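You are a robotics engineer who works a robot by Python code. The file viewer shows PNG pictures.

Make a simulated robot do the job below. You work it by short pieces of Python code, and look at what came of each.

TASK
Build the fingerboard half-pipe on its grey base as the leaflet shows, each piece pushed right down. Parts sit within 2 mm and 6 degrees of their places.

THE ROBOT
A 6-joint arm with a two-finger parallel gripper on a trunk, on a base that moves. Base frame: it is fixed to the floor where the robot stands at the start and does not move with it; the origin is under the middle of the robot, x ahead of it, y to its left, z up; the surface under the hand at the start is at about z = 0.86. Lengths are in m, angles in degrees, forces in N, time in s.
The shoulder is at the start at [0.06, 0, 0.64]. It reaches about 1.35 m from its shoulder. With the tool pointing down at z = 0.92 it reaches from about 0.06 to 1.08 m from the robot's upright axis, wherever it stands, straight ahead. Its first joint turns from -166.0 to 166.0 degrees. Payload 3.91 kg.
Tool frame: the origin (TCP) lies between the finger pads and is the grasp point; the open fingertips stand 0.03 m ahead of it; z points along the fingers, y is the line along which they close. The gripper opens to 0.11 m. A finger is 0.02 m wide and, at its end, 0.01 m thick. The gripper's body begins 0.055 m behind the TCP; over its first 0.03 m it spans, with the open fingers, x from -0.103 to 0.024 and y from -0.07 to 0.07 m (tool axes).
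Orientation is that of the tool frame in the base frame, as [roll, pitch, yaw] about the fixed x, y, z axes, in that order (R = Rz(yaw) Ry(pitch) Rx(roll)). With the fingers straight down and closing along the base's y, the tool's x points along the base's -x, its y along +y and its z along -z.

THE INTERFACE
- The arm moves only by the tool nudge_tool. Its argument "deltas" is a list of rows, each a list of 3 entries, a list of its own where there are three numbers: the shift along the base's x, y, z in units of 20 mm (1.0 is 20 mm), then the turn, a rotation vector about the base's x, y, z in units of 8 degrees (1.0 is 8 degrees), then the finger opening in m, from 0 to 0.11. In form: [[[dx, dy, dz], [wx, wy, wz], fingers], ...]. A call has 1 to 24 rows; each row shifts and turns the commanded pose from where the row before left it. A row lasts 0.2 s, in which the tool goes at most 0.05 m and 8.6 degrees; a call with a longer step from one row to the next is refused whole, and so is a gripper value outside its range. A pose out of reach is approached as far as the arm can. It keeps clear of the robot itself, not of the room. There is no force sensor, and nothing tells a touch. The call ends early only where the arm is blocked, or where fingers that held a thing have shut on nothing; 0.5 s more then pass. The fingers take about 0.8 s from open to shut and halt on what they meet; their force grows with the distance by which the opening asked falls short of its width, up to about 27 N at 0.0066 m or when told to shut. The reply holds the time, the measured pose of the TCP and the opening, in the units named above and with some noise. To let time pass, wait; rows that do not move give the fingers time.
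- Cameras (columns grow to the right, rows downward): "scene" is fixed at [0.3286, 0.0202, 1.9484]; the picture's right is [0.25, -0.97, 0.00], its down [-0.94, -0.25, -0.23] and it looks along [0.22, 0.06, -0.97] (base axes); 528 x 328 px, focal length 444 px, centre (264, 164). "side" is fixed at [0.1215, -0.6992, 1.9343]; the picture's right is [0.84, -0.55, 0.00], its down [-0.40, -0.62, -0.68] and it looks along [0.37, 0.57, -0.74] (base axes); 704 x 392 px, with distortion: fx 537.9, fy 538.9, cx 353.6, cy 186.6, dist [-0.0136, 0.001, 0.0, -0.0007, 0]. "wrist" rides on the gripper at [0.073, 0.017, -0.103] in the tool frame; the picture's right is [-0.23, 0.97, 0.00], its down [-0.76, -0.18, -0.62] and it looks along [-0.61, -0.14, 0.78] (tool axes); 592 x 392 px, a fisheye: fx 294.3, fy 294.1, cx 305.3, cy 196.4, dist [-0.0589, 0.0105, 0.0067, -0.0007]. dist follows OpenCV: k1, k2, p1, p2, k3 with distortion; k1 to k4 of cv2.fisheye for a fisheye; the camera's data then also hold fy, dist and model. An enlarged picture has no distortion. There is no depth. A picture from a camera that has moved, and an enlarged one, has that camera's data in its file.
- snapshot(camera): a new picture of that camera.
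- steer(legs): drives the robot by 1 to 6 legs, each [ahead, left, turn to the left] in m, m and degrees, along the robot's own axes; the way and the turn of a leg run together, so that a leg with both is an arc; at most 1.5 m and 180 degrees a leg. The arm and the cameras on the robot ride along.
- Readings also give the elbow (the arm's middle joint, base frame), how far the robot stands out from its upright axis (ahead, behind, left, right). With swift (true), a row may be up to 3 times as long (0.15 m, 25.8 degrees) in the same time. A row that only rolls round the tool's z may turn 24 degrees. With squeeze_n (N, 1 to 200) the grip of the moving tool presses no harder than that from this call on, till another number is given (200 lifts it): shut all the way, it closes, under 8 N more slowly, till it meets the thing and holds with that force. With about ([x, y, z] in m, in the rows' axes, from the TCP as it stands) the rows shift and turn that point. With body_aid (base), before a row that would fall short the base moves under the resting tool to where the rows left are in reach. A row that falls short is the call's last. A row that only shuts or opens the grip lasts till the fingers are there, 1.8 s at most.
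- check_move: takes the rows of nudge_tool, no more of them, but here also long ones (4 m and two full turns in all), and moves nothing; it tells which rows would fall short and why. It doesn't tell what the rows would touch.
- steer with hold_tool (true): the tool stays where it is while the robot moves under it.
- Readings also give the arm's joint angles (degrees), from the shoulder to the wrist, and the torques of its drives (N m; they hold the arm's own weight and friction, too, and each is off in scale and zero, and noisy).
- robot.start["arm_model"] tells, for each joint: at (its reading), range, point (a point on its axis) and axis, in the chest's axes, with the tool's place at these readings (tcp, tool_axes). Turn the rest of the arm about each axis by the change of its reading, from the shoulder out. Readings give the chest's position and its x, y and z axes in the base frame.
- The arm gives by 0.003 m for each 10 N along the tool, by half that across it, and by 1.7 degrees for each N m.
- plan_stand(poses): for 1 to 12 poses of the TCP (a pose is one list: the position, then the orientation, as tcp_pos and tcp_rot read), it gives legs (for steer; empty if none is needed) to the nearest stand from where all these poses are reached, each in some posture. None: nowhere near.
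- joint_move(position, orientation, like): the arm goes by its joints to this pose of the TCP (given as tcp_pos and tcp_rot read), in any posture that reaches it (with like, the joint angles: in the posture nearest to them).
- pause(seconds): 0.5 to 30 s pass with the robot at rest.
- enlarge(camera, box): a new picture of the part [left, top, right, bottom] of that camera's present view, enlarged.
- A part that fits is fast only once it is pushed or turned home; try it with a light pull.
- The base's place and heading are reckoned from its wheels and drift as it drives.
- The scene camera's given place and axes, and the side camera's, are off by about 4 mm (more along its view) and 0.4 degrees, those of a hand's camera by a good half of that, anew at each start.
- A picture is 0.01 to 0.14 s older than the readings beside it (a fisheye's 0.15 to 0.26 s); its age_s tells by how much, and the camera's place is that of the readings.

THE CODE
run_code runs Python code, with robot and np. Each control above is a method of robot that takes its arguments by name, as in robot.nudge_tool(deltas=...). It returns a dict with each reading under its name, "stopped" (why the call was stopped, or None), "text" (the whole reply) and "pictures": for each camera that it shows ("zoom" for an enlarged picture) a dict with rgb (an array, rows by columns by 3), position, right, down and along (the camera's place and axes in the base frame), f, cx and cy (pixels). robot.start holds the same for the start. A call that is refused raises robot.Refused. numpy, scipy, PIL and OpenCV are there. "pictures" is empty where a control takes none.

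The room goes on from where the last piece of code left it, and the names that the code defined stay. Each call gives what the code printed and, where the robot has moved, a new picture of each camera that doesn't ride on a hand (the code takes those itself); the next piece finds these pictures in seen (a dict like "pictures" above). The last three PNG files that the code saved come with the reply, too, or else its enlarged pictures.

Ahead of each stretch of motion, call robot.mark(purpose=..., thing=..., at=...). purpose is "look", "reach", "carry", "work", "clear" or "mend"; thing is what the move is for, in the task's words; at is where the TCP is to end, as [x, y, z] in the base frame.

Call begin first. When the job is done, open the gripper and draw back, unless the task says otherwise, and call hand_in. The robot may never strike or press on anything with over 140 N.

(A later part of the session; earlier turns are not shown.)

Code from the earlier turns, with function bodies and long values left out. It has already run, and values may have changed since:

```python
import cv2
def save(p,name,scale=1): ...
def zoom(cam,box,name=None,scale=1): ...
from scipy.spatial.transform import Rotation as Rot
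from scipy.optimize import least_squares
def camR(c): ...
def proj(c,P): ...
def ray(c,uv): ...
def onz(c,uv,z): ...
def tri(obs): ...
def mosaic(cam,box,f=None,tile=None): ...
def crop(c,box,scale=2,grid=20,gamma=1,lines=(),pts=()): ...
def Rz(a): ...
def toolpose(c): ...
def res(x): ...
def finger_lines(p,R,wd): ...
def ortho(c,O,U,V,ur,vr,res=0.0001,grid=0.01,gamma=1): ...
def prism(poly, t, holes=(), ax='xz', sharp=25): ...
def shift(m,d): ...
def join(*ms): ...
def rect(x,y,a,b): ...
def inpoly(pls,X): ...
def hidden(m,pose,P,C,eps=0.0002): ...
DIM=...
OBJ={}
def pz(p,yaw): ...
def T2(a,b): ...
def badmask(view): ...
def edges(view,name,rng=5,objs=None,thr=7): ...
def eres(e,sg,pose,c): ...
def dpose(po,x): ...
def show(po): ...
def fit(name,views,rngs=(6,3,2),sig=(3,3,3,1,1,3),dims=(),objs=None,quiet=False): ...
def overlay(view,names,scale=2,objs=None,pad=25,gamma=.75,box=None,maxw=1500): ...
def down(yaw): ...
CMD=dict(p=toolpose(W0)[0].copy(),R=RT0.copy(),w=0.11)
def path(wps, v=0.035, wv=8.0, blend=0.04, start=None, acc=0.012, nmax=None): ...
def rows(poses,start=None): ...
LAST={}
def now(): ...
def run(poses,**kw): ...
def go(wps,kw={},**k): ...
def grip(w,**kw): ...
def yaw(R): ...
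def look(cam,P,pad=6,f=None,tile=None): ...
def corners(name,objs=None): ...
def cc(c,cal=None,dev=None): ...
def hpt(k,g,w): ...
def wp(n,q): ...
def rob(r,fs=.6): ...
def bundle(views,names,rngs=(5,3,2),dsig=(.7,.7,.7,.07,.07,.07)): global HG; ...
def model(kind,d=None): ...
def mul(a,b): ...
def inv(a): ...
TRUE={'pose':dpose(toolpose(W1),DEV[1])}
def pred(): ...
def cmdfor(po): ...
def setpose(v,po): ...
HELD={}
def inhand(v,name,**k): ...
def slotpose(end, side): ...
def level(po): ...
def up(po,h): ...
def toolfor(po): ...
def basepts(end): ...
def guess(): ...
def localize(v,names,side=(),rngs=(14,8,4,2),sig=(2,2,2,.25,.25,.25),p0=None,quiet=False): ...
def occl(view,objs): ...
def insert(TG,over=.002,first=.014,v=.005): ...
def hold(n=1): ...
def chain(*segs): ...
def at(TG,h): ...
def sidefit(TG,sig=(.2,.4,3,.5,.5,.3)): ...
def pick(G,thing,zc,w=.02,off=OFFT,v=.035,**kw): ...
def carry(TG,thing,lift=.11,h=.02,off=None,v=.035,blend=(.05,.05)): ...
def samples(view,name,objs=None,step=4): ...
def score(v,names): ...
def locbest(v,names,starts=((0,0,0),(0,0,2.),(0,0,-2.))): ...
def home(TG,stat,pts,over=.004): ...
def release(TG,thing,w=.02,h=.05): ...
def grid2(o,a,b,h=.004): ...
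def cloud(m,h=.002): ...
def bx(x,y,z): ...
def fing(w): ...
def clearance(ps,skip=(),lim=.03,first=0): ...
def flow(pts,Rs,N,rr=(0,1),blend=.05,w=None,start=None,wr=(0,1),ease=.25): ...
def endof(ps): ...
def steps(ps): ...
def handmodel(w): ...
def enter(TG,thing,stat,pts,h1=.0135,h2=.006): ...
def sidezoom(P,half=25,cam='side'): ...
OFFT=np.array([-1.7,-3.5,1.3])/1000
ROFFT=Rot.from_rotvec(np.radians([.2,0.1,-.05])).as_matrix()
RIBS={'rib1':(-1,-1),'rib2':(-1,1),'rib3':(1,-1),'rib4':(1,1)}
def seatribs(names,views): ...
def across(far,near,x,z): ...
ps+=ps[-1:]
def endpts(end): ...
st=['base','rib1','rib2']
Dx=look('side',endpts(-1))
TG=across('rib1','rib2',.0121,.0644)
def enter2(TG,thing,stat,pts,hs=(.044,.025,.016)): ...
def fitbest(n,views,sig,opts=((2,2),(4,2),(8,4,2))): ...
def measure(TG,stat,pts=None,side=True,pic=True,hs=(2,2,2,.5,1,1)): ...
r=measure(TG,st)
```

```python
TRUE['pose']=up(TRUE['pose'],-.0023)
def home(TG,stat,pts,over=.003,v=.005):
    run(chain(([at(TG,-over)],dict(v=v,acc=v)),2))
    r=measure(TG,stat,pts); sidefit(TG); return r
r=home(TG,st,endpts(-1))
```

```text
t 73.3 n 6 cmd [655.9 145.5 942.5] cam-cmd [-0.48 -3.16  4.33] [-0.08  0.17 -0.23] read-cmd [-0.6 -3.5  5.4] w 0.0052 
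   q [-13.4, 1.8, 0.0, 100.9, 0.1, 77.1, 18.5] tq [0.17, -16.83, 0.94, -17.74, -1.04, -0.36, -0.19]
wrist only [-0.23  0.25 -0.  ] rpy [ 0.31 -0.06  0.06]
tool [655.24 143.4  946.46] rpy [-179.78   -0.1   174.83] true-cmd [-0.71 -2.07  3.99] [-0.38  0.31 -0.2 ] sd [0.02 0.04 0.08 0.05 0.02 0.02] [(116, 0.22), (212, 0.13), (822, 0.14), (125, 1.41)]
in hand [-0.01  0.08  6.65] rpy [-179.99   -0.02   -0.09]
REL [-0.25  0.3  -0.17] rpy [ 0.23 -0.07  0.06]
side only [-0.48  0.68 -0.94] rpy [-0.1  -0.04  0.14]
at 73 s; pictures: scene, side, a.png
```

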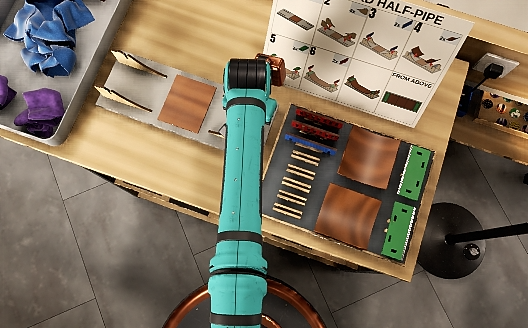

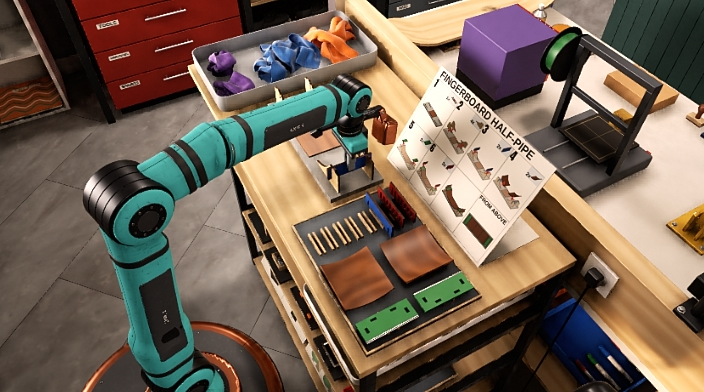

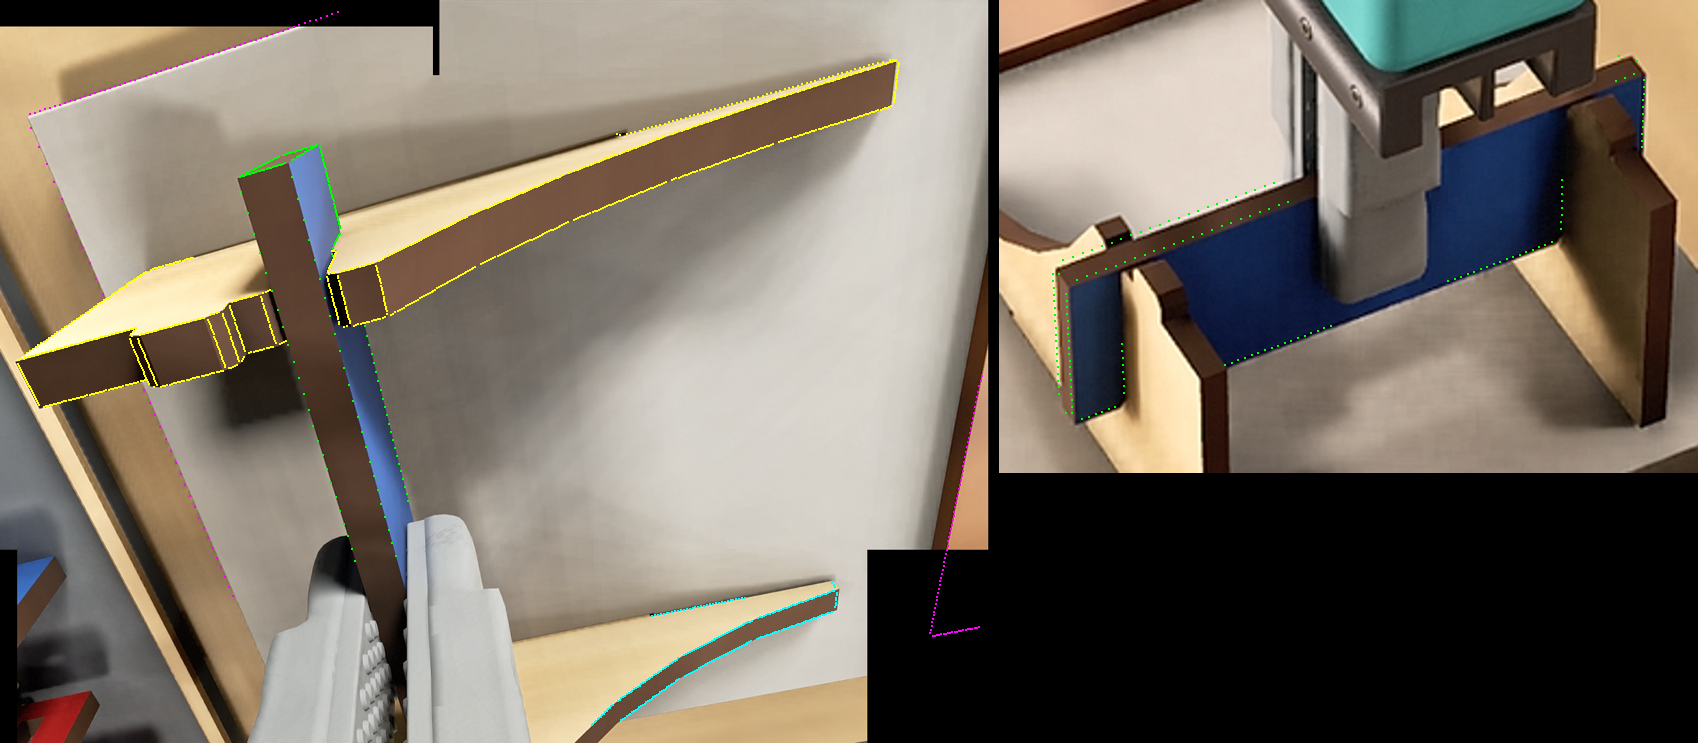

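```python
release(TG,'first blue brace',h=.04)
def pick2(G,thing,zc,N,w=.02,via=(),rr=(0,.8),off=None,blend=(.03,.035),dry=False,close=0.,**kw):
    off=OFFT if off is None else off; cp,cR=G[0]-off,ROFFT.T@G[1]; p=CMD['p']
    ps=flow([np.r_[p[:2],max(zc,p[2]+.005)],np.r_[cp[:2],zc],cp],list(via)+[cR],N,rr=rr,blend=list(blend),w=w,wr=(0,.6))
    print(steps(ps))
    if dry: clearance(ps); return
    robot.mark(purpose='reach',thing=thing,at=G[0].tolist())
    run(ps+[(cp,cR,close)],**kw); TRUE.update(pose=G,cmd=dict(CMD))
p,R=OBJ['brace2'][1]; G=(p+[0,0,.007],down(yaw(R)))
pick2(G,'second blue brace',1.005,15)
W=look('wrist',np.concatenate([corners(n) for n in('brace2','rail2')]))
st=['rail1','rail2']; locbest(W,st);localize(W,st,p0=TRUE['pose'],rngs=(2,))
def inhand(v,name,sig=(1,1,.3,.5,.5,1)):
    fitbest(name,v if isinstance(v,list) else [v],sig); HELD.update(n=name,rel=mul(inv(TRUE['pose']),OBJ[name][1])); print('in hand',show(HELD['rel']))
inhand(W,'brace2'); HELD['hs']=(2,2,.2,.5,.5,1); Wrail=W
assert .004<LAST['r']['width']<.007 and abs(HELD['rel'][0][1])<.0005
TG=across('rib3','rib4',.0121,.0644)
cp,cR=cmdfor(toolfor(up(TG,.052))); cp=cp-[.0007,.002,0]; p=CMD['p']
ps=flow([p+[0,0,.125],np.r_[cp[:2],p[2]+.125],cp],[cR],20,rr=(.22,.85),blend=[.055,.035]); ps+=ps[-1:]*2
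print(steps(ps)); clearance(ps)
```

```text
t 75.1 n 5 cmd [655.9 145.5 982.5] cam-cmd [ 0.12 -2.52  1.99] [-0.1   0.2  -0.32] read-cmd [-0.4 -3.5  3. ] w 0.0203 
   q [-13.5, 1.5, 0.0, 97.3, 0.1, 81.1, 18.6] tq [-0.94, -18.65, 1.17, -19.85, -0.29, -0.41, -0.25]
max step 20 mm 7.5 deg
t 79.7 n 16 cmd [646.6  -8.5 912.1] cam-cmd [-0.95 -1.16  3.52] [ 0.19  0.11 -0.28] read-cmd [ 0.3 -2.   2.8] w 0.0052 
   q [1.0, -0.1, 0.0, 106.5, -0.1, 73.5, -86.2] tq [-1.92, -16.75, 1.0, -20.69, 0.01, -0.51, -0.22]
tool [645.26 -10.91 913.28] rpy [179.96   0.01 -94.79] true-cmd [-1.37 -2.41  1.21] [ 0.21  0.14 -0.25] sd [0.04 0.04 0.08 0.05 0.06 0.03] [(483, 0.12), (707, 0.08)]
in hand [0.63 0.05 6.94] rpy [179.82   0.01  -0.08]
max step 39 mm 7.2 deg
   ('fingers', 'tray') [(0, 25)]
   ('fingers', 'rail1') [(0, 13), (1, 18), (2, 27)]
   ('held', 'tray') [(0, 8), (1, 25)]
   ('held', 'table') [(0, 15)]
   ('held', 'rail1') [(0, 28), (1, 28), (2, 28)]
   ('held', 'sheetB') [(0, 19), (1, 19)]
   ('held', 'rib3') [(18, 17), (19, 11), (20, 11), (21, 11)]
   ('held', 'rib4') [(18, 17), (19, 11), (20, 11), (21, 11)]
at 80 s; pictures: scene, side, 494_zoom.png, 495_zoom.png, 496_zoom.png
```

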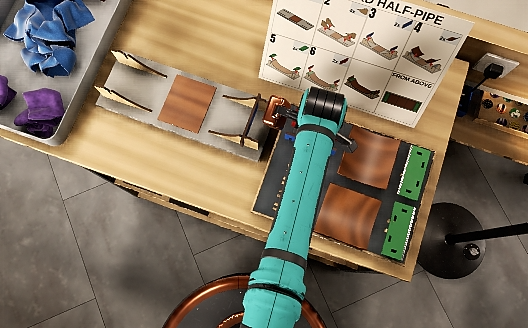

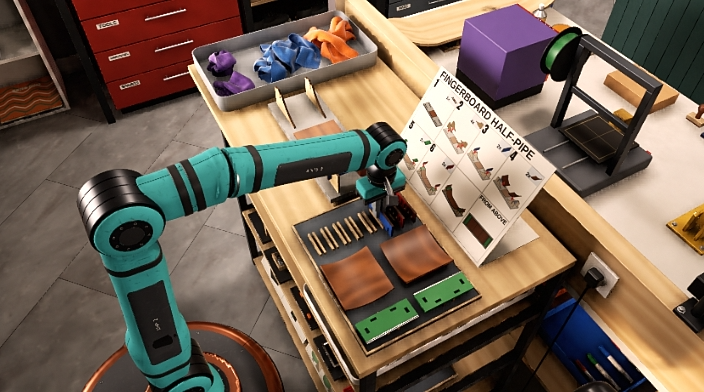

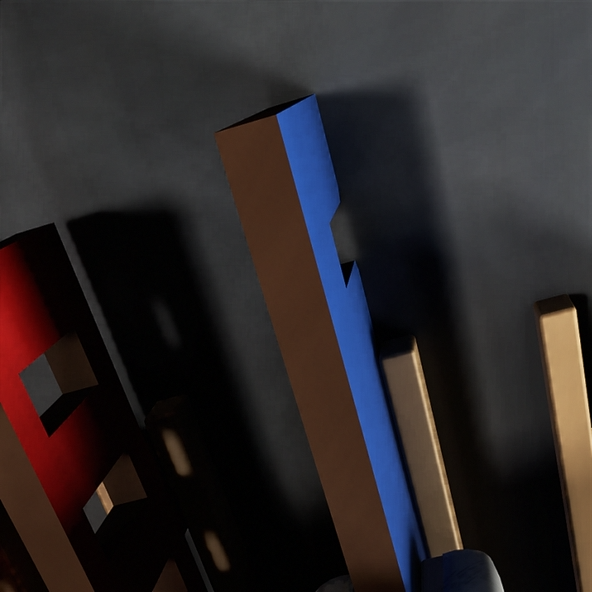

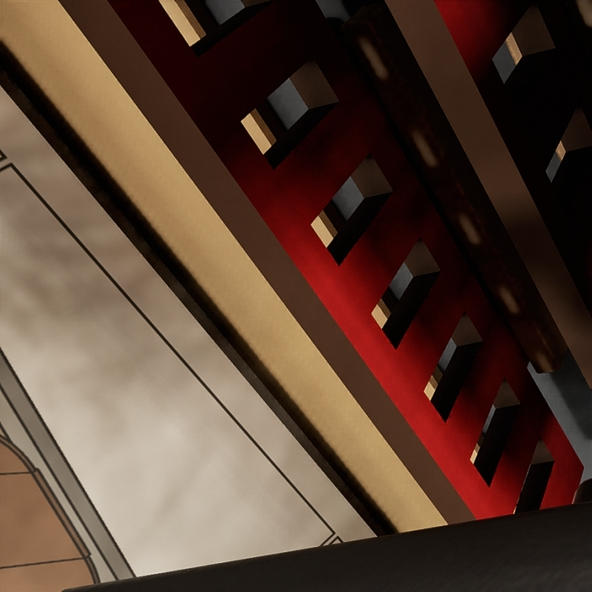

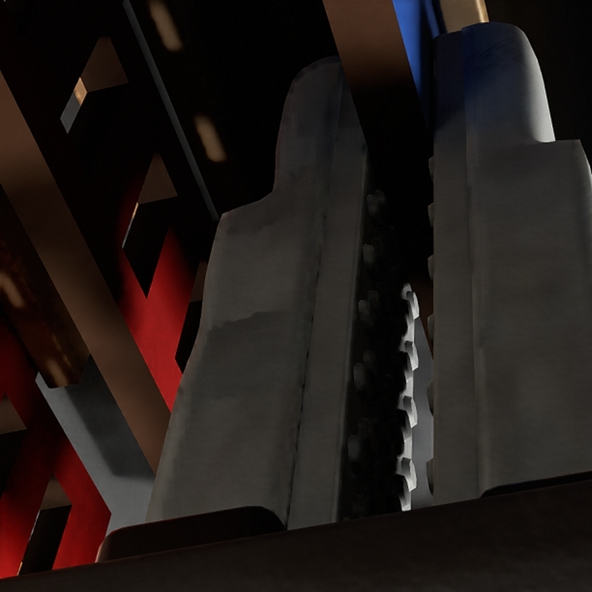

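```python
robot.mark(purpose='carry',thing='second blue brace',at=toolfor(TG)[0].tolist())
run(ps)
st=['base','rib3','rib4']
measure(TG,st,endpts(1),pic=False)
Dx=look('side',endpts(1)); Dx['hand']=LAST['W']['hand']
seatribs(['rib3','rib4'],[LAST['W'],Dx]); TG=across('rib3','rib4',.0121,.0644); print(show(TG)); measure(TG,st); sidefit(TG,(1,1,1,.5,.5,1))
```

```text
t 84.7 n 22 cmd [685.9 487.9 997.7] cam-cmd [-1.51 -0.11  2.54] [-0.18 -0.04 -0.18] read-cmd [-1.1  0.3  2.7] w 0.0052 
   q [-38.1, 19.3, 0.0, 72.9, -0.5, 87.9, 43.0] tq [-1.32, -31.51, 0.77, -21.04, -0.42, -0.39, -0.24]
wrist only [ 0.86 -1.05 51.82] rpy [0.6  0.01 0.07]
tool [684.32 488.69 998.54] rpy [-179.34    0.06  175.16] true-cmd [-1.53  0.75  0.84] [-0.27  0.13 -0.15] sd [0.06 0.07 0.08 0.04 0.04 0.03] [(228, 0.15), (155, 0.19), (478, 0.07), (216, 0.13)]
in hand [0.51 0.06 6.9 ] rpy [179.95   0.05  -0.05]
REL [ 0.84 -1.04 51.66] rpy [0.61 0.01 0.07]
rib3 [ 0.34  0.22 -0.11] rpy [-0.   -0.01 -0.03] notch [172.76 -49.85  64.29]
rib4 [ 0.13 -0.28 -0.07] rpy [0.17 0.02 0.09] notch [172.58  49.63  64.33]
[684.46 487.62 939.99] rpy [  0.     0.   175.19]
wrist only [ 0.75 -1.06 51.77] rpy [0.62 0.   0.02]
tool [684.33 488.69 998.5 ] rpy [-179.33    0.05  175.16] true-cmd [-1.52  0.75  0.79] [-0.28  0.14 -0.15] sd [0.05 0.07 0.07 0.04 0.04 0.02] [(228, 0.17), (154, 0.09), (482, 0.06), (216, 0.11)]
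in hand [0.51 0.07 6.87] rpy [179.95   0.05  -0.05]
REL [ 0.73 -1.04 51.64] rpy [0.62 0.   0.02]
side only [ 0.71 -1.   51.58] rpy [0.59 0.02 0.05]
at 85 s; pictures: scene, side, a.png
```

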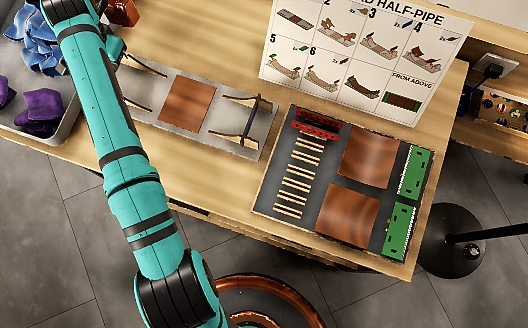

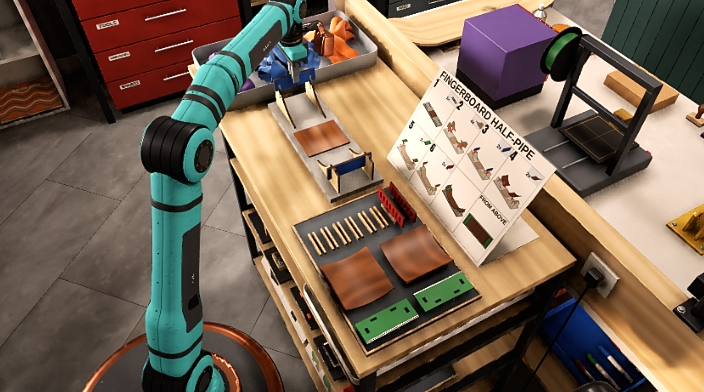

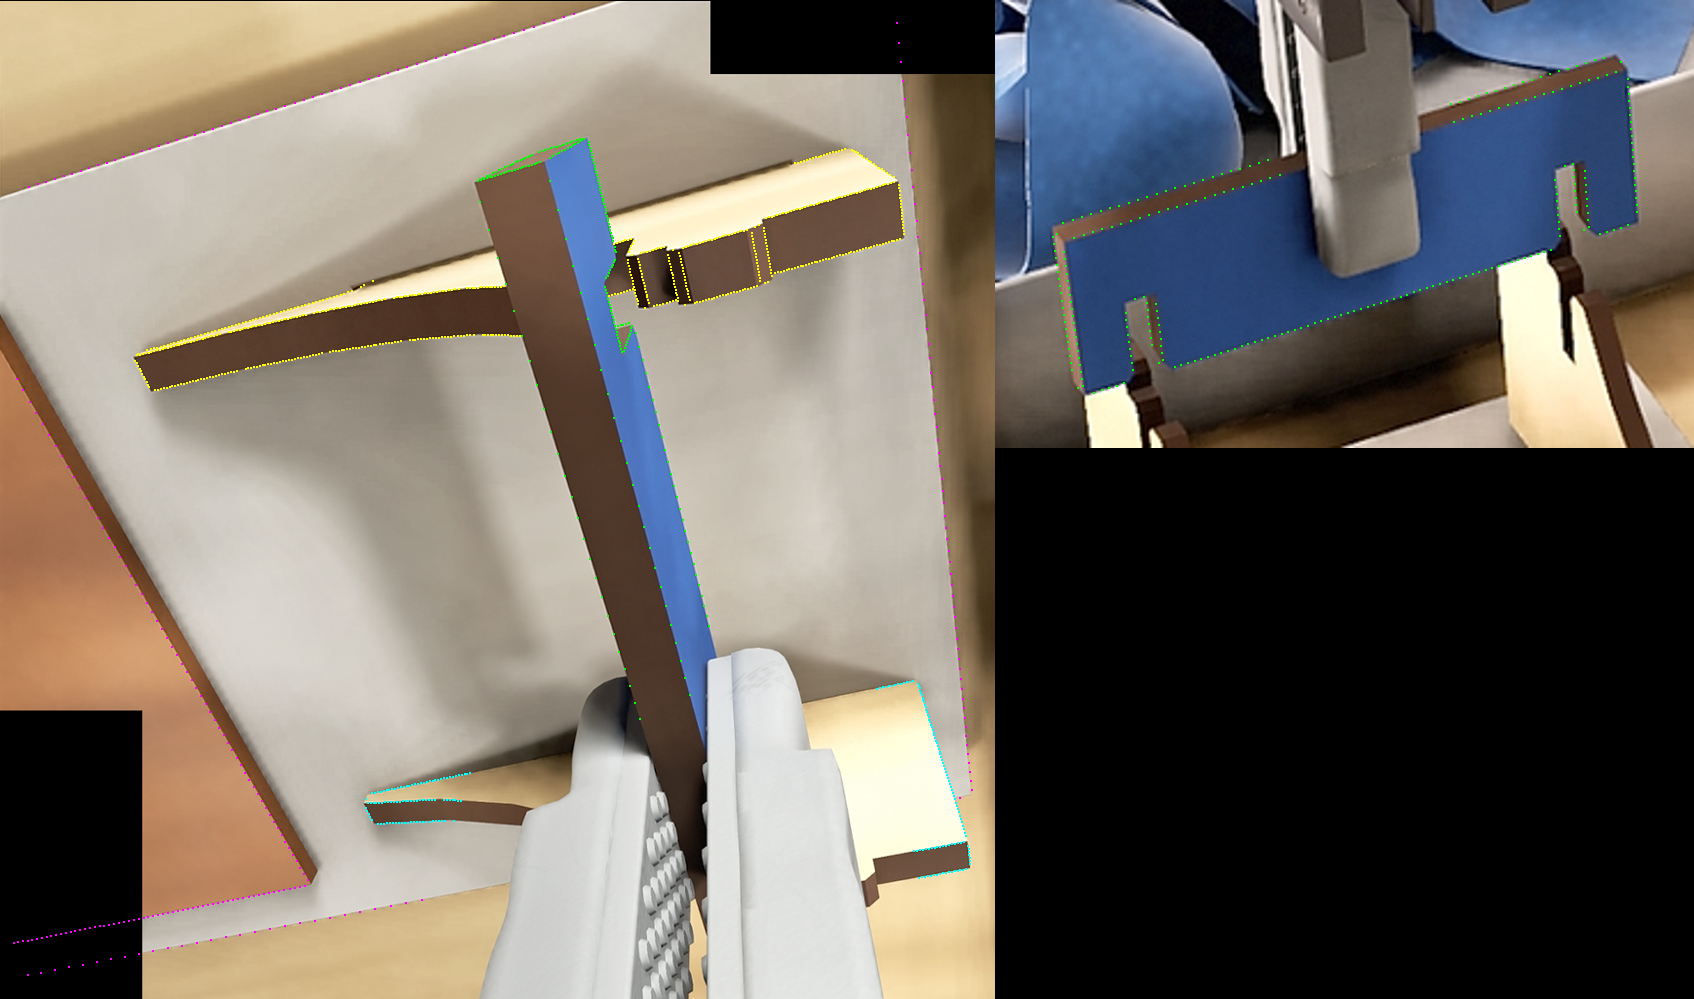

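```python
def enter2(TG,thing,stat,pts,hs=(.044,.025,.016)):
    robot.mark(purpose='work',thing=thing,at=toolfor(TG)[0].tolist())
    run(chain(([at(TG,hs[0])],dict(v=.006,acc=.006)),([at(TG,hs[1])],dict(v=.007,acc=.007)),([at(TG,hs[2])],dict(v=.0035,acc=.0035)),3))
    return measure(TG,stat,pts)
r=enter2(TG,'second blue brace, pushed into the notches',st,endpts(1))
if r[0][2]<.018: r=home(TG,st,endpts(1),over=.003)
```

```text
t 87.0 n 11 cmd [686.5 486.8 962.1] cam-cmd [-2.29 -1.03  3.66] [ 0.21  0.02 -0.24] read-cmd [-1.6 -2.3  3.3] w 0.0052 
   q [-37.8, 18.9, 0.0, 77.0, 0.2, 83.5, 42.7] tq [-0.44, -29.13, 1.24, -18.44, -1.04, -0.12, -0.23]
wrist only [ 0.05  0.7  17.41] rpy [-0.01 -0.26 -0.13]
tool [684.91 486.82 964.08] rpy [-179.95   -0.22  175.09] true-cmd [-1.58  0.05  2.01] [-0.25  0.4  -0.21] sd [0.03 0.05 0.08 0.04 0.04 0.02] [(227, 0.18), (139, 0.32), (562, 0.09), (185, 0.2)]
in hand [0.5  0.08 6.86] rpy [179.98   0.05   0.03]
REL [ 0.02  0.69 17.24] rpy [ 0.02 -0.27 -0.13]
t 88.5 n 7 cmd [686.5 487.5 941.8] cam-cmd [-1.73 -1.76  5.4 ] [ 0.05  0.26 -0.26] read-cmd [-2.1 -1.7  5.1] w 0.0052 
   q [-37.8, 19.1, 0.0, 78.7, 0.1, 81.7, 42.7] tq [-1.65, -26.66, 1.04, -17.31, -0.24, -0.33, -0.17]
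wrist only [-0.26  0.48 -0.73] rpy [ 0.11 -0.6  -0.07]
tool [685.18 487.01 946.05] rpy [-179.89   -0.38  175.15] true-cmd [-1.36 -0.45  4.22] [-0.3   0.84 -0.27] sd [0.02 0.03 0.07 0.03 0.03 0.02] [(199, 0.14), (134, 0.36), (665, 0.12), (171, 0.3)]
in hand [0.45 0.08 6.86] rpy [-179.99    0.21    0.03]
REL [-0.27  0.49 -0.79] rpy [ 0.12 -0.6  -0.07]
side only [-0.11  0.29 -1.22] rpy [-0.17 -0.15 -0.06]
at 89 s; pictures: scene, side, a.png
```

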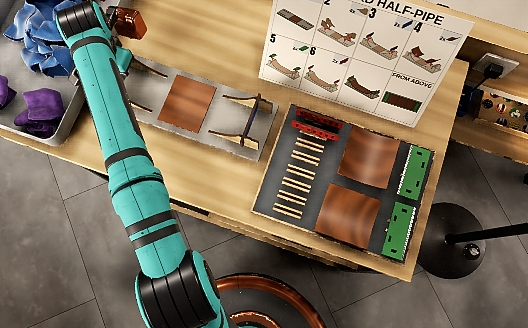

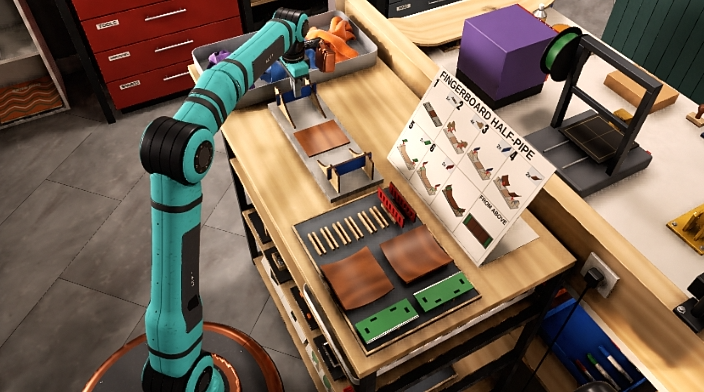

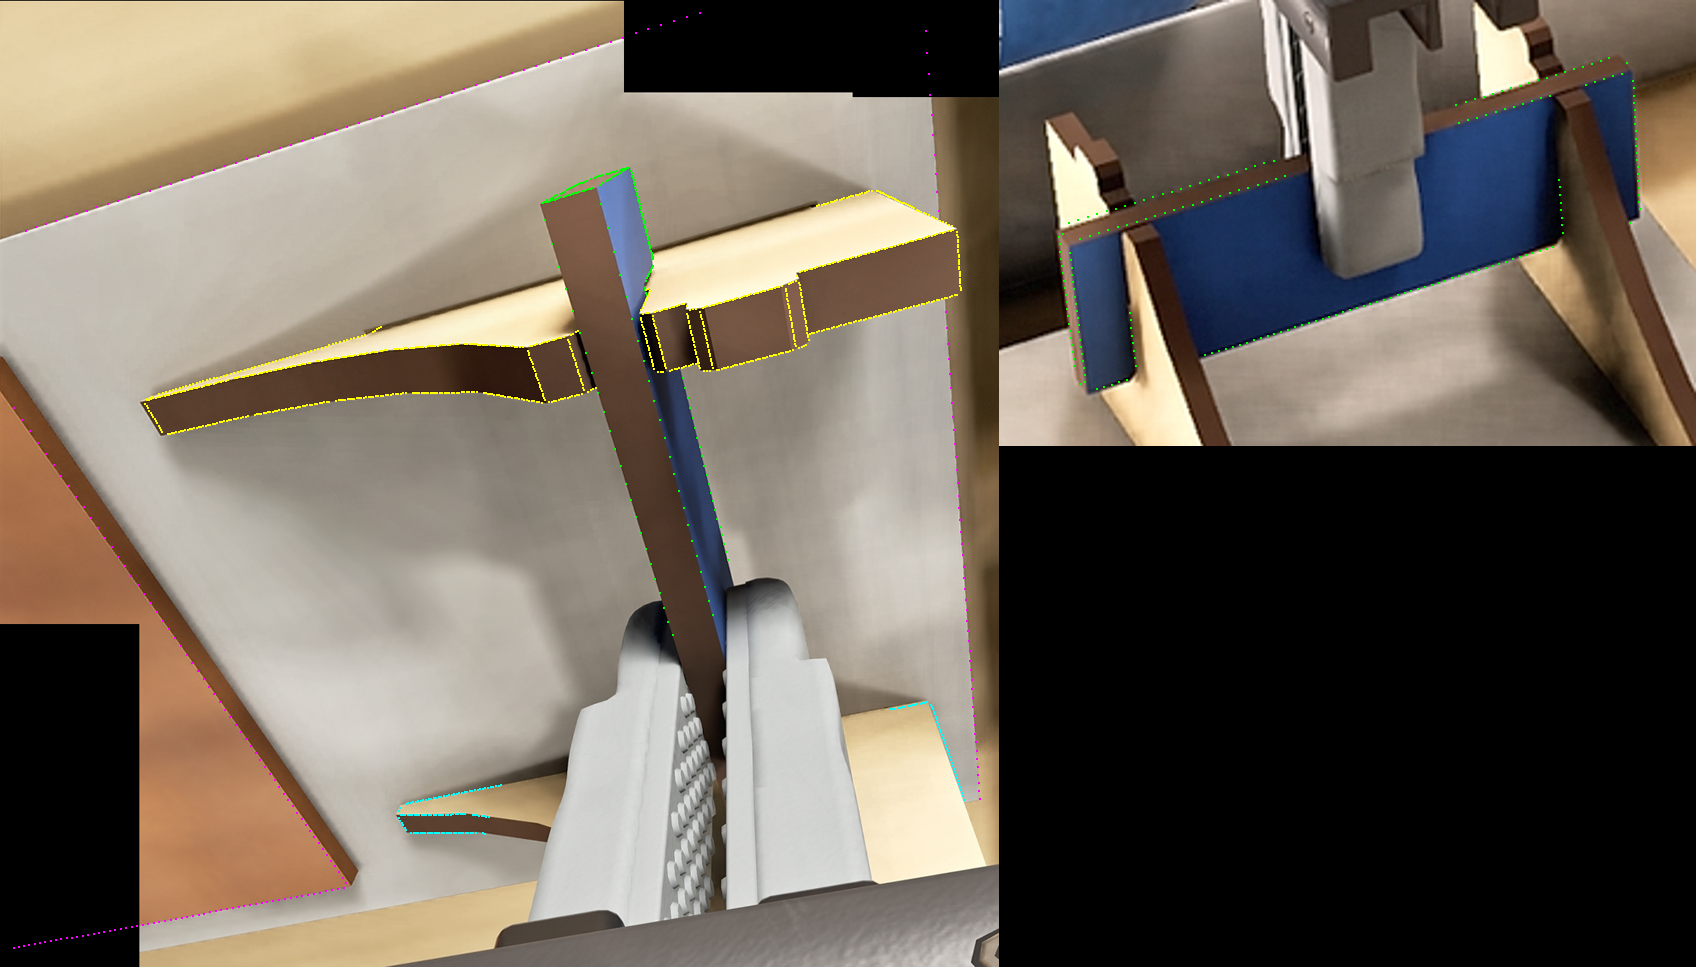

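```python
release(up(TG,-.0008),'second blue brace',h=.04)
OBJ['brace1'][1]=up(OBJ['brace1'][1],-.0008)
zs=[zoom('scene',b) for b in ([400,42,446,76],[260,52,304,84],[340,72,384,102])]+[zoom('side',b) for b in ([490,170,540,212],[392,134,430,175],[436,180,474,222])]
save(np.vstack([np.hstack([cv2.resize(z['rgb'],(880,547),interpolation=cv2.INTER_CUBIC) for z in zs[:2]]),np.hstack([cv2.resize(z['rgb'],(880,488),interpolation=cv2.INTER_CUBIC) for z in zs[3:5]])]),'a.png')
a=zoom('side',[312,240,429,315]);b=zoom('side',[365,220,482,290])
save(np.vstack([crop(a,[0,0,704,390],2,0,.4),crop(b,[0,0,704,390],2,0,.4)]),'b.png')
W=look('wrist',np.concatenate([corners('sheetA'),corners('sheetB')]),tile=(60,60)); save(crop(W,[0,0,W['rgb'].shape[1],W['rgb'].shape[0]],1200/max(W['rgb'].shape),0,.5),'c.png')
```

```text
t 90.3 n 5 cmd [686.5 487.5 981.8] cam-cmd [-0.84 -2.59  1.69] [-0.05  0.06  0.1 ] read-cmd [-1.1 -2.5  2.9] w 0.0204 
   q [-37.8, 18.9, 0.0, 75.1, -0.1, 85.3, 42.3] tq [-0.51, -30.76, 1.6, -20.43, -0.34, -0.32, -0.29]
at 90 s; pictures: scene, side, a.png, b.png, c.png
```

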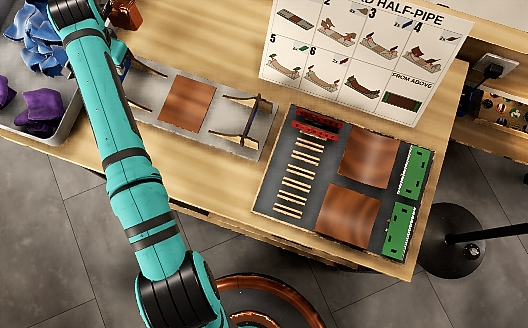

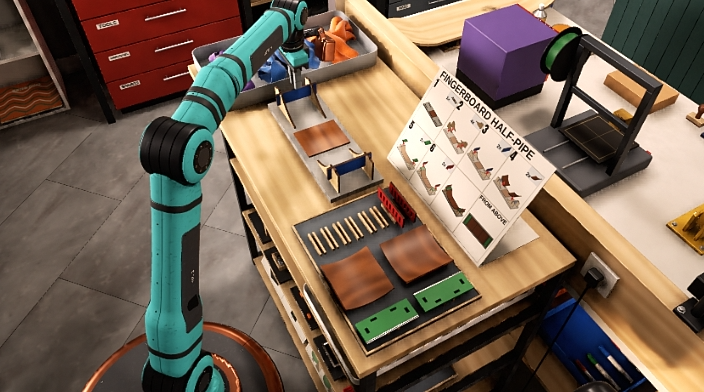

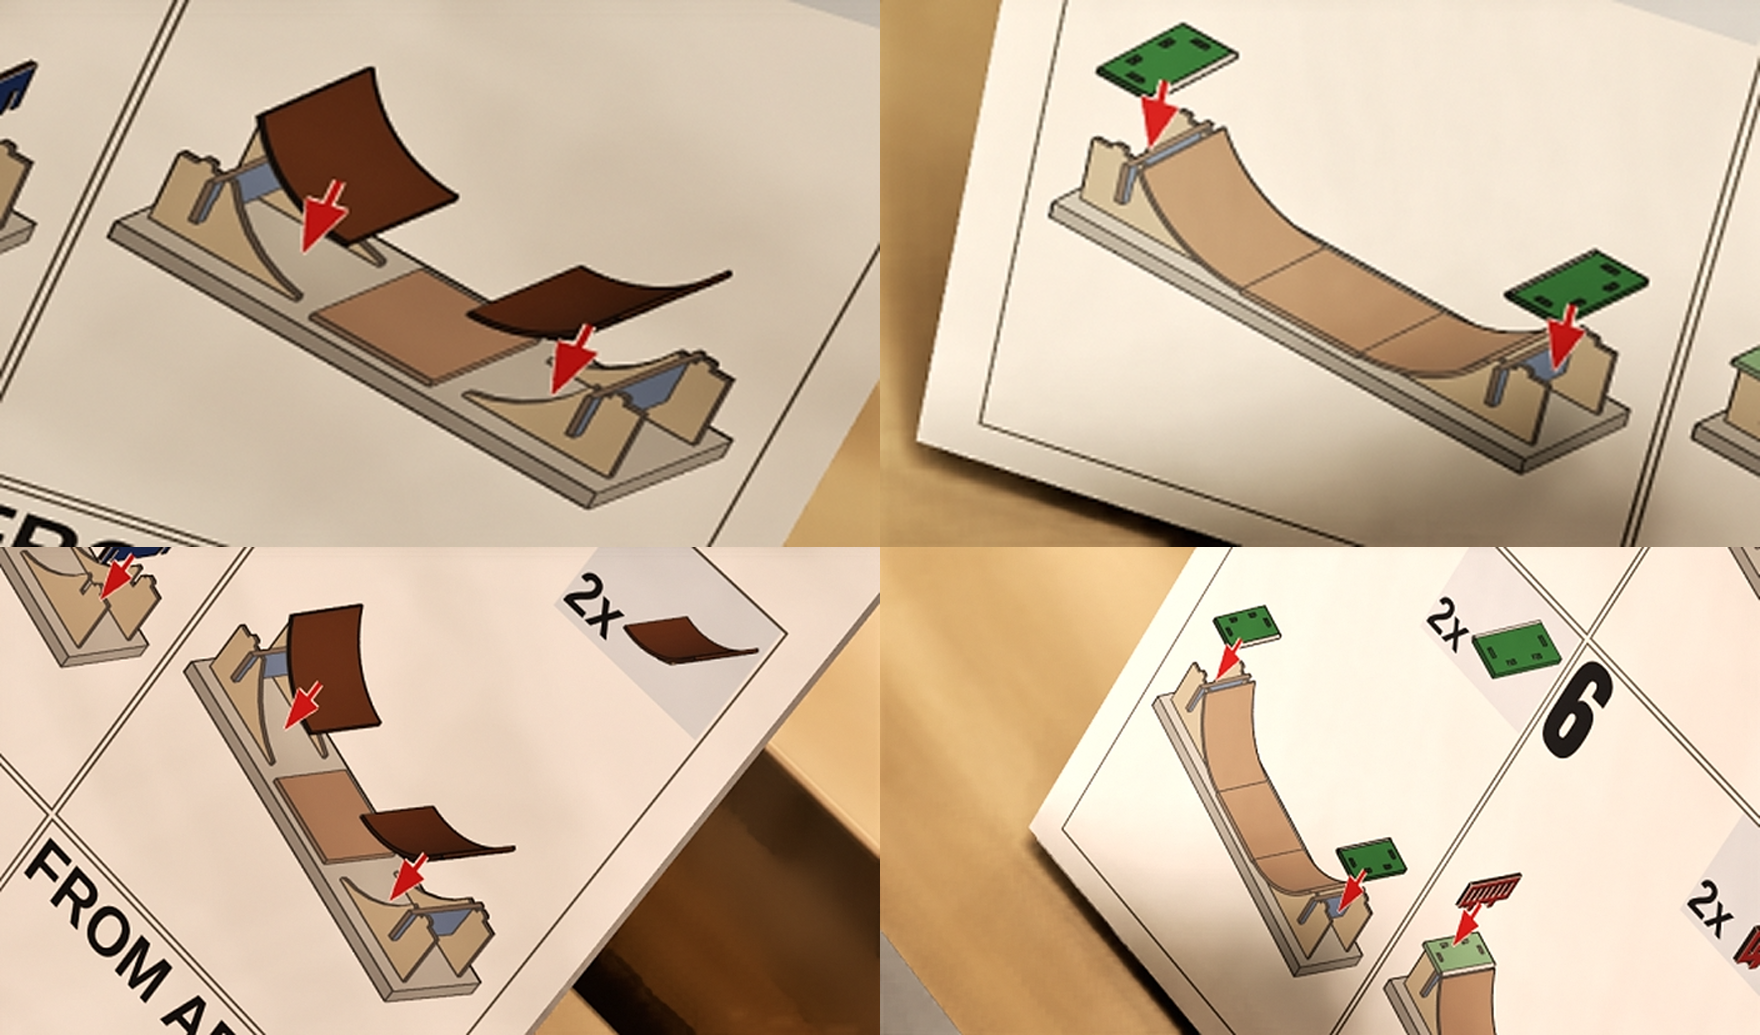

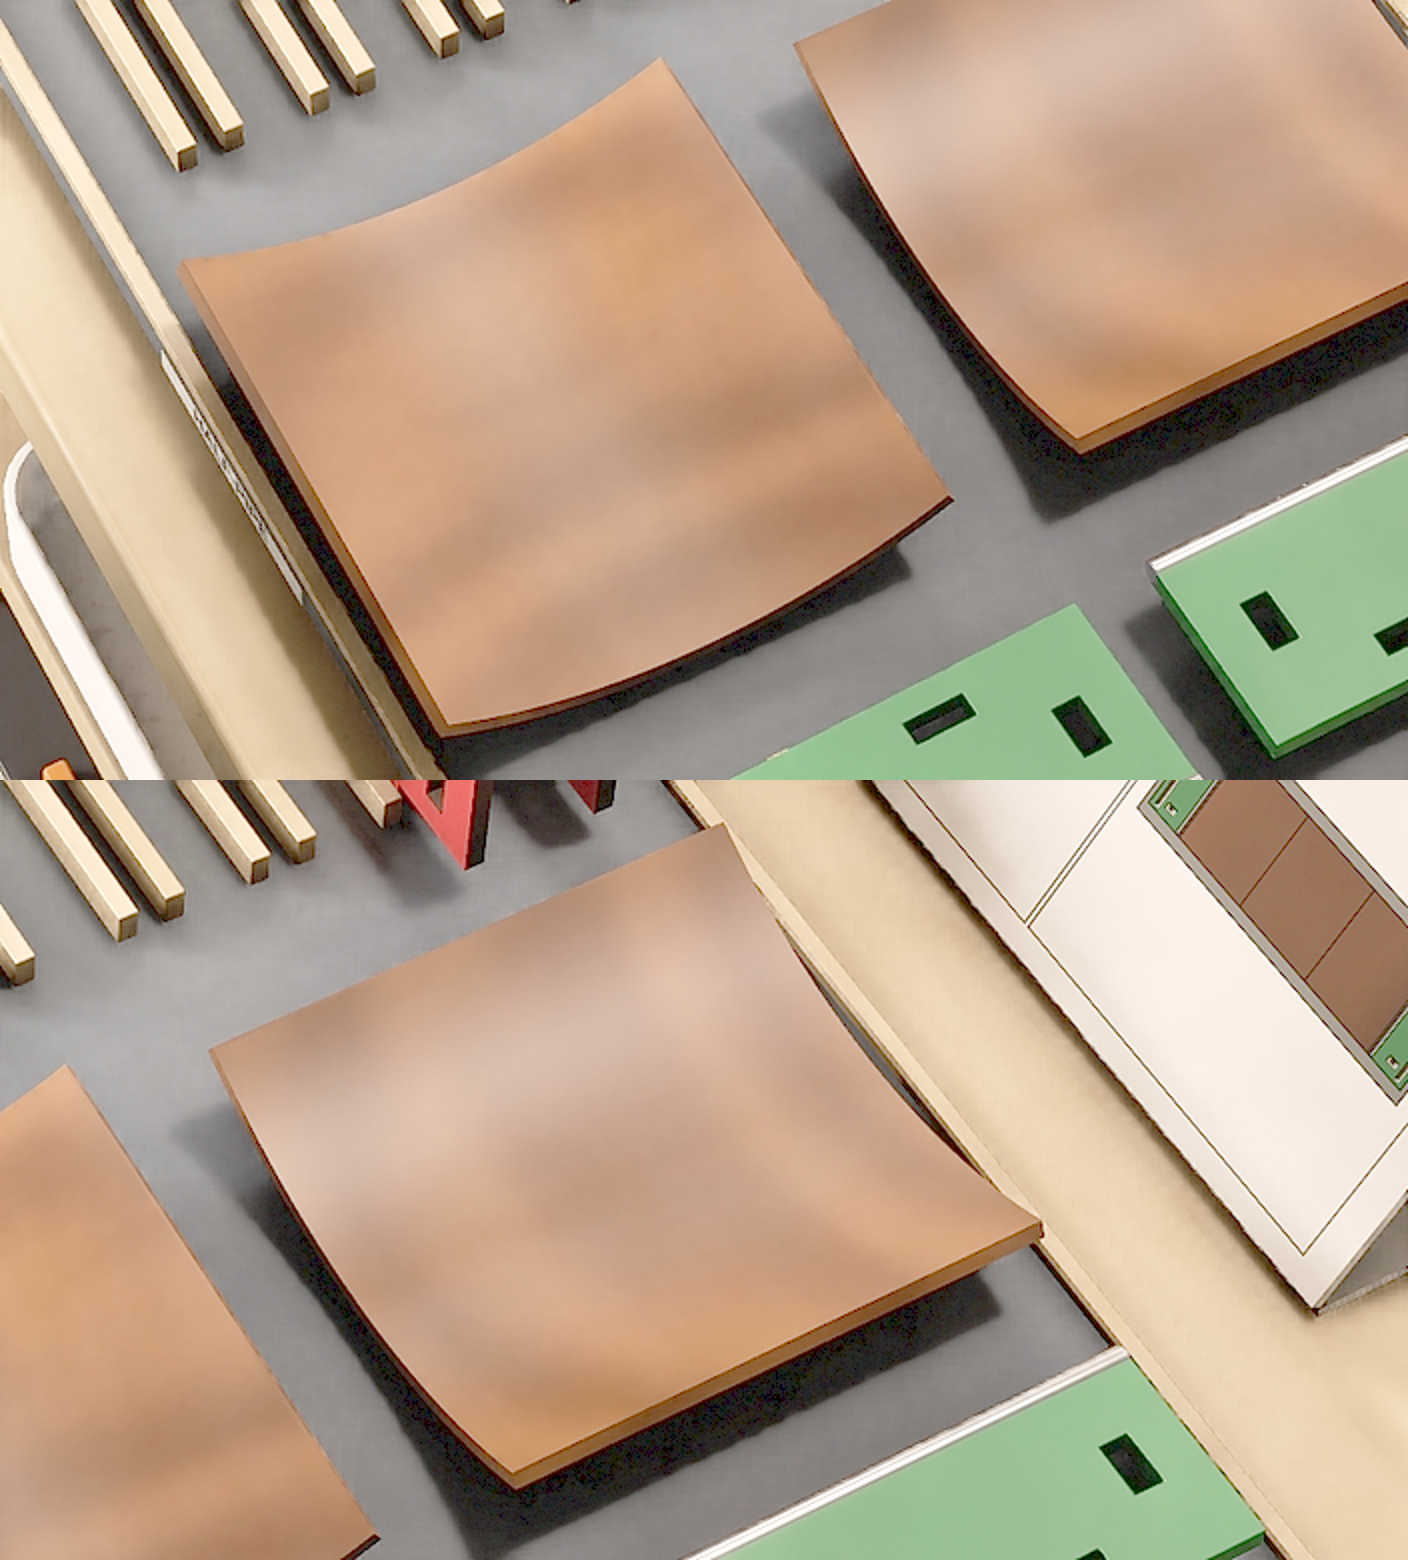

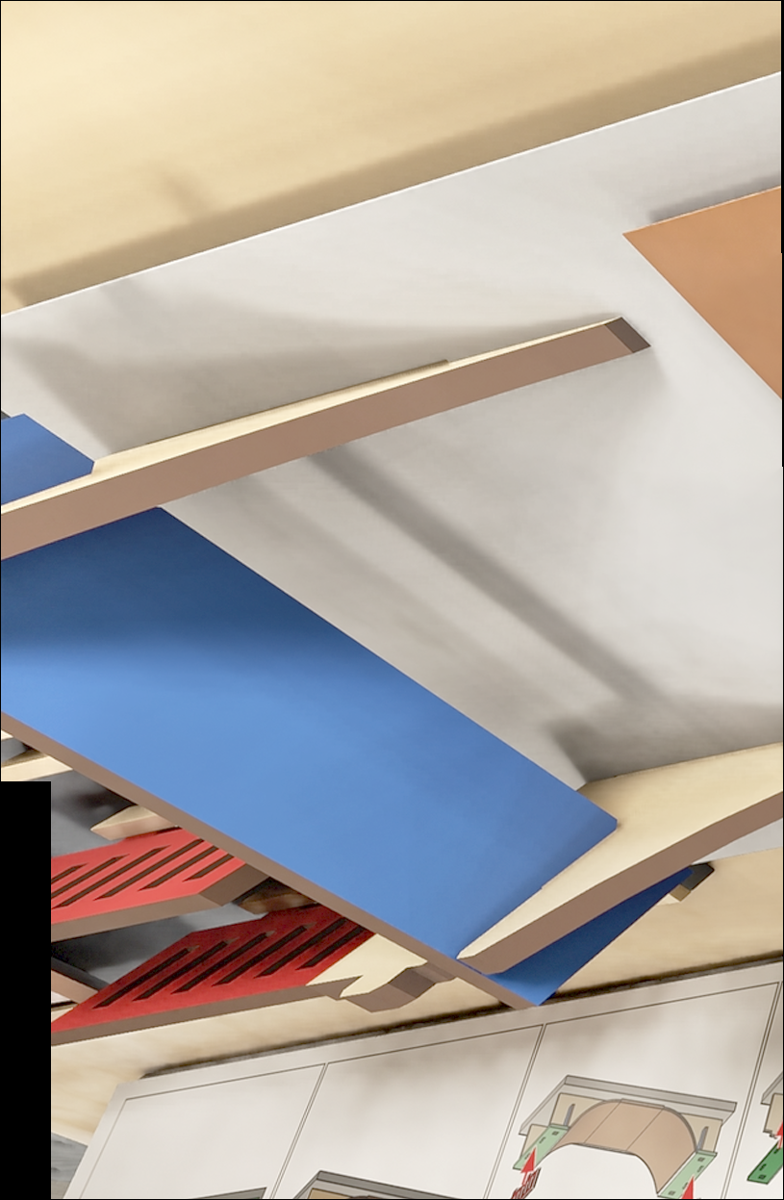

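```python
AM=robot.start['arm_model']; CH=np.array([0.0628,0.0,0.6385]); JI=[0,1,3,4,5,6]
def fk(q):
    R=np.eye(3);t=np.zeros(3);pts=[]
    for i in range(7):
        p=np.array(AM['point'][i]); pts.append(R@p+t+CH)
        if i==2: continue
        Ri=Rot.from_rotvec(np.radians(q[i]-AM['at'][i])*np.array(AM['axis'][i])).as_matrix(); t=t+R@(p-Ri@p); R=R@Ri
    return R@np.array(AM['tcp'])+t+CH,R@np.array(AM['tool_axes']).T,pts
def ik(p,R,q0=None):
    q=np.array(q0 if q0 is not None else LAST['r']['joint angles'],float)
    def f(x):
        q[JI]=x; a,b,_=fk(q); return np.r_[(a-p)*5,Rot.from_matrix(b@R.T).as_rotvec()]
    s=least_squares(f,q[JI].copy(),x_scale=30); q[JI]=s.x; return q
def iks(ps,q0=None,every=3):
    q=q0
    for i,(p,R,*_) in enumerate(ps):
        q=ik(p,R,q)
        if i%every==0 or i==len(ps)-1: print(i,np.round(q[JI]),'elbow',np.round(fk(q)[2][3],2),'wrist',np.round(fk(q)[2][5],2))
def sheetgrip(end,phi,d=.015,y=0,upsign=1,lift=0):
    a=np.radians(30)-d/2/.1223; M=np.array([end*.1223*np.sin(a),y,.1203-.1223*np.cos(a)])
    f=a if phi is None else np.radians(phi); z=np.array([-end*np.cos(f),0,-np.sin(f)]); n=np.array([-end*np.sin(f),0,np.cos(f)]); yv=upsign*n
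    return (M-(.03-d/2)*z+lift*n,np.c_[np.cross(yv,z),yv,z])
def sheetplace(bend,end,tilt=0,gap=0.0003,dz=0):
    # sheet whose end 'end' is at the top, at base end 'bend'; tilt lifts the top about the lower edge
    low=np.array([-.1203*.5,0,.1203*(1-np.cos(np.radians(30)))]); R=Rot.from_euler('y',-30-tilt,degrees=True).as_matrix()
    po=(np.array([DIM['base']['fl']/2000+gap,0,.0063+dz])-R@low,R)
    po=mul(pz([0,0,0],0 if bend>0 else 180),mul(po,pz([0,0,0],0 if end>0 else 180)))
    return mul(OBJ['base'][1],po)
Sx=look('scene',np.concatenate([corners(n) for n in('sheetA','sheetB','deckA','deckB','rail1')]),pad=12);Dx=look('side',np.concatenate([corners(n) for n in('sheetA','sheetB','deckA','deckB','rail1')]),pad=12)
for n in('sheetA','sheetB','deckA','deckB','rail1','rail2'): fit(n,[Sx,Dx],rngs=(3,2))
SxT,DxT=Sx,Dx
for y in(0,-.03):
  for us in(1,-1):
    G=mul(OBJ['sheetB'][1],sheetgrip(-1,36,y=y,upsign=us,lift=.0015)); P=mul(sheetplace(1,-1,3),sheetgrip(-1,None,y=y,upsign=us))
    print('B',y,us,show(G),np.round(ik(*G)[JI]),'\n    place',show(P),np.round(ik(*P)[JI],1))
    TRUE.update(pose=(CMD['p']+[-.0012,-.001,.001],CMD['R']),cmd=dict(CMD)); clearance([(*cmdfor(G),.014),(*cmdfor(P),.004)],skip=['sheetB'],lim=.02)
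for us in(1,-1):
    G=mul(OBJ['sheetA'][1],sheetgrip(-1,34,upsign=us,lift=.0015)); P=mul(sheetplace(-1,-1,3),sheetgrip(-1,None,upsign=us))
    print('A',us,show(G),np.round(ik(*G,[30,-30,0,140,-50,40,0])[JI]),'\n    place',show(P),np.round(ik(*P)[JI],1))
    clearance([(*cmdfor(G),.014),(*cmdfor(P),.004)],skip=['sheetA'],lim=.02)
```

```text
sheetA [ 494.04 -139.87  877.46] rpy [-0.01  0.24 -5.4 ] d [-0.03 -0.04 -0.18 -0.07  0.1   0.  ] sd [0.03 0.03 0.08 0.06 0.06 0.03] [(387, 0.09), (373, 0.09)]
sheetB [ 649.04 -159.09  877.3 ] rpy [ -0.21   0.   -94.54] d [-0.07  0.   -0.03 -0.02  0.05  0.03] sd [0.04 0.03 0.07 0.06 0.06 0.03] [(282, 0.1), (285, 0.07)]
deckA [ 491.64 -264.19  885.97] rpy [ 0.1  -0.84 86.53] d [ 0.05 -0.1  -0.58  0.56 -0.11 -0.05] sd [0.04 0.03 0.08 0.17 0.08 0.04] [(313, 0.37), (336, 0.24)]
deckB [ 640.09 -273.2   885.74] rpy [  0.    -0.2  -94.52] d [ 0.07  0.17 -0.25 -0.26 -0.05  0.02] sd [0.05 0.03 0.08 0.17 0.08 0.04] [(253, 0.31), (339, 0.25)]
rail1 [678.71 -14.74 872.55] rpy [ -0.11   0.05 -94.57] d [-0.1  -0.05  0.02  0.02  0.08  0.01] sd [0.07 0.08 0.15 0.15 0.11 0.06] [(239, 0.07), (299, 0.05)]
rail2 [712.71 -17.44 872.4 ] rpy [ -0.05   0.06 -94.58] d [-0.05 -0.02  0.    0.03  0.   -0.  ] sd [0.08 0.08 0.16 0.15 0.14 0.06] [(229, 0.09), (304, 0.09)]
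B 0 1 [654.82 -87.46 902.58] rpy [126.     0.21  -4.54] [ -7.   6. 111. -53.  84. 208.] 
    place [683.74 480.55 959.4 ] rpy [149.49   0.    -4.91] [ -42.8   27.4   68.6  -20.8  106.6 -134.4]
   ('body', 'rail1') [(0, 0)]
   ('wrist', 'rail1') [(0, 10)]
   ('wrist', 'rail2') [(0, 10)]
   ('fingers', 'tray') [(0, 4)]
   ('fingers', 'table') [(0, 11)]
   ('fingers', 'rail1') [(0, 1)]
   ('fingers', 'brace2') [(1, 1)]
B 0 -1 [654.82 -87.46 902.58] rpy [-126.     -0.21  175.46] [ -7.   6. 111. -53.  84.  28.] 
    place [683.74 480.55 959.4 ] rpy [-149.49    0.    175.09] [-42.8  27.4  68.6 -20.8 106.6  45.6]
   ('body', 'rail1') [(0, 0)]
   ('box', 'leaflet') [(0, 18)]
   ('box', 'rail2') [(0, 0)]
   ('wrist', 'rail1') [(0, 10)]
   ('wrist', 'rail2') [(0, 10)]
   ('fingers', 'tray') [(0, 4)]
   ('fingers', 'table') [(0, 11)]
   ('fingers', 'rail1') [(0, 1)]
   ('fingers', 'brace2') [(1, 1)]
B -0.03 1 [624.92 -85.09 902.69] rpy [126.     0.21  -4.54] [ -8.   3. 114. -53.  84. 209.] 
    place [653.85 483.12 959.4 ] rpy [149.49   0.    -4.91] [ -44.3   25.2   72.   -20.1  106.  -132.5]
   ('wrist', 'rail1') [(0, 10)]
   ('fingers', 'tray') [(0, 5)]
   ('fingers', 'table') [(0, 11)]
   ('fingers', 'rib4') [(1, 5)]
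   ('fingers', 'brace2') [(1, 1)]
B -0.03 -1 [624.92 -85.09 902.69] rpy [-126.     -0.21  175.46] [ -8.   3. 114. -53.  84.  29.] 
    place [653.85 483.12 959.4 ] rpy [-149.49    0.    175.09] [-44.3  25.2  72.  -20.1 106.   47.5]
   ('body', 'rail1') [(0, 17)]
   ('box', 'rail1') [(0, 0)]
   ('box', 'rail2') [(0, 1)]
   ('wrist', 'rail1') [(0, 10)]
   ('fingers', 'tray') [(0, 5)]
   ('fingers', 'table') [(0, 11)]
   ('fingers', 'rib4') [(1, 5)]
   ('fingers', 'brace2') [(1, 1)]
A 1 [ 422.11 -133.07  902.42] rpy [124.24   0.01  84.6 ] [ 31. -36. 144.  50.  28.  28.] 
    place [655.38 150.65 959.4 ] rpy [149.49   0.   175.09] [ -4.7   0.2 104.8  31.6  72.3   0.5]
   ('fingers', 'tray') [(0, 5)]
   ('fingers', 'table') [(0, 11)]
   ('fingers', 'brace1') [(1, 1)]
A -1 [ 422.11 -133.07  902.42] rpy [-124.24   -0.01  -95.4 ] [  31.  -36.  144. -130.  -28.   28.] 
    place [655.38 150.65 959.4 ] rpy [-149.49    0.     -4.91] [  -4.7    0.2  104.8   31.6   72.3 -179.5]
   ('fingers', 'tray') [(0, 5)]
   ('fingers', 'table') [(0, 11)]
   ('fingers', 'brace1') [(1, 1)]
at 90 s; pictures: 559_zoom.png, 560_zoom.png, 561_zoom.png
```

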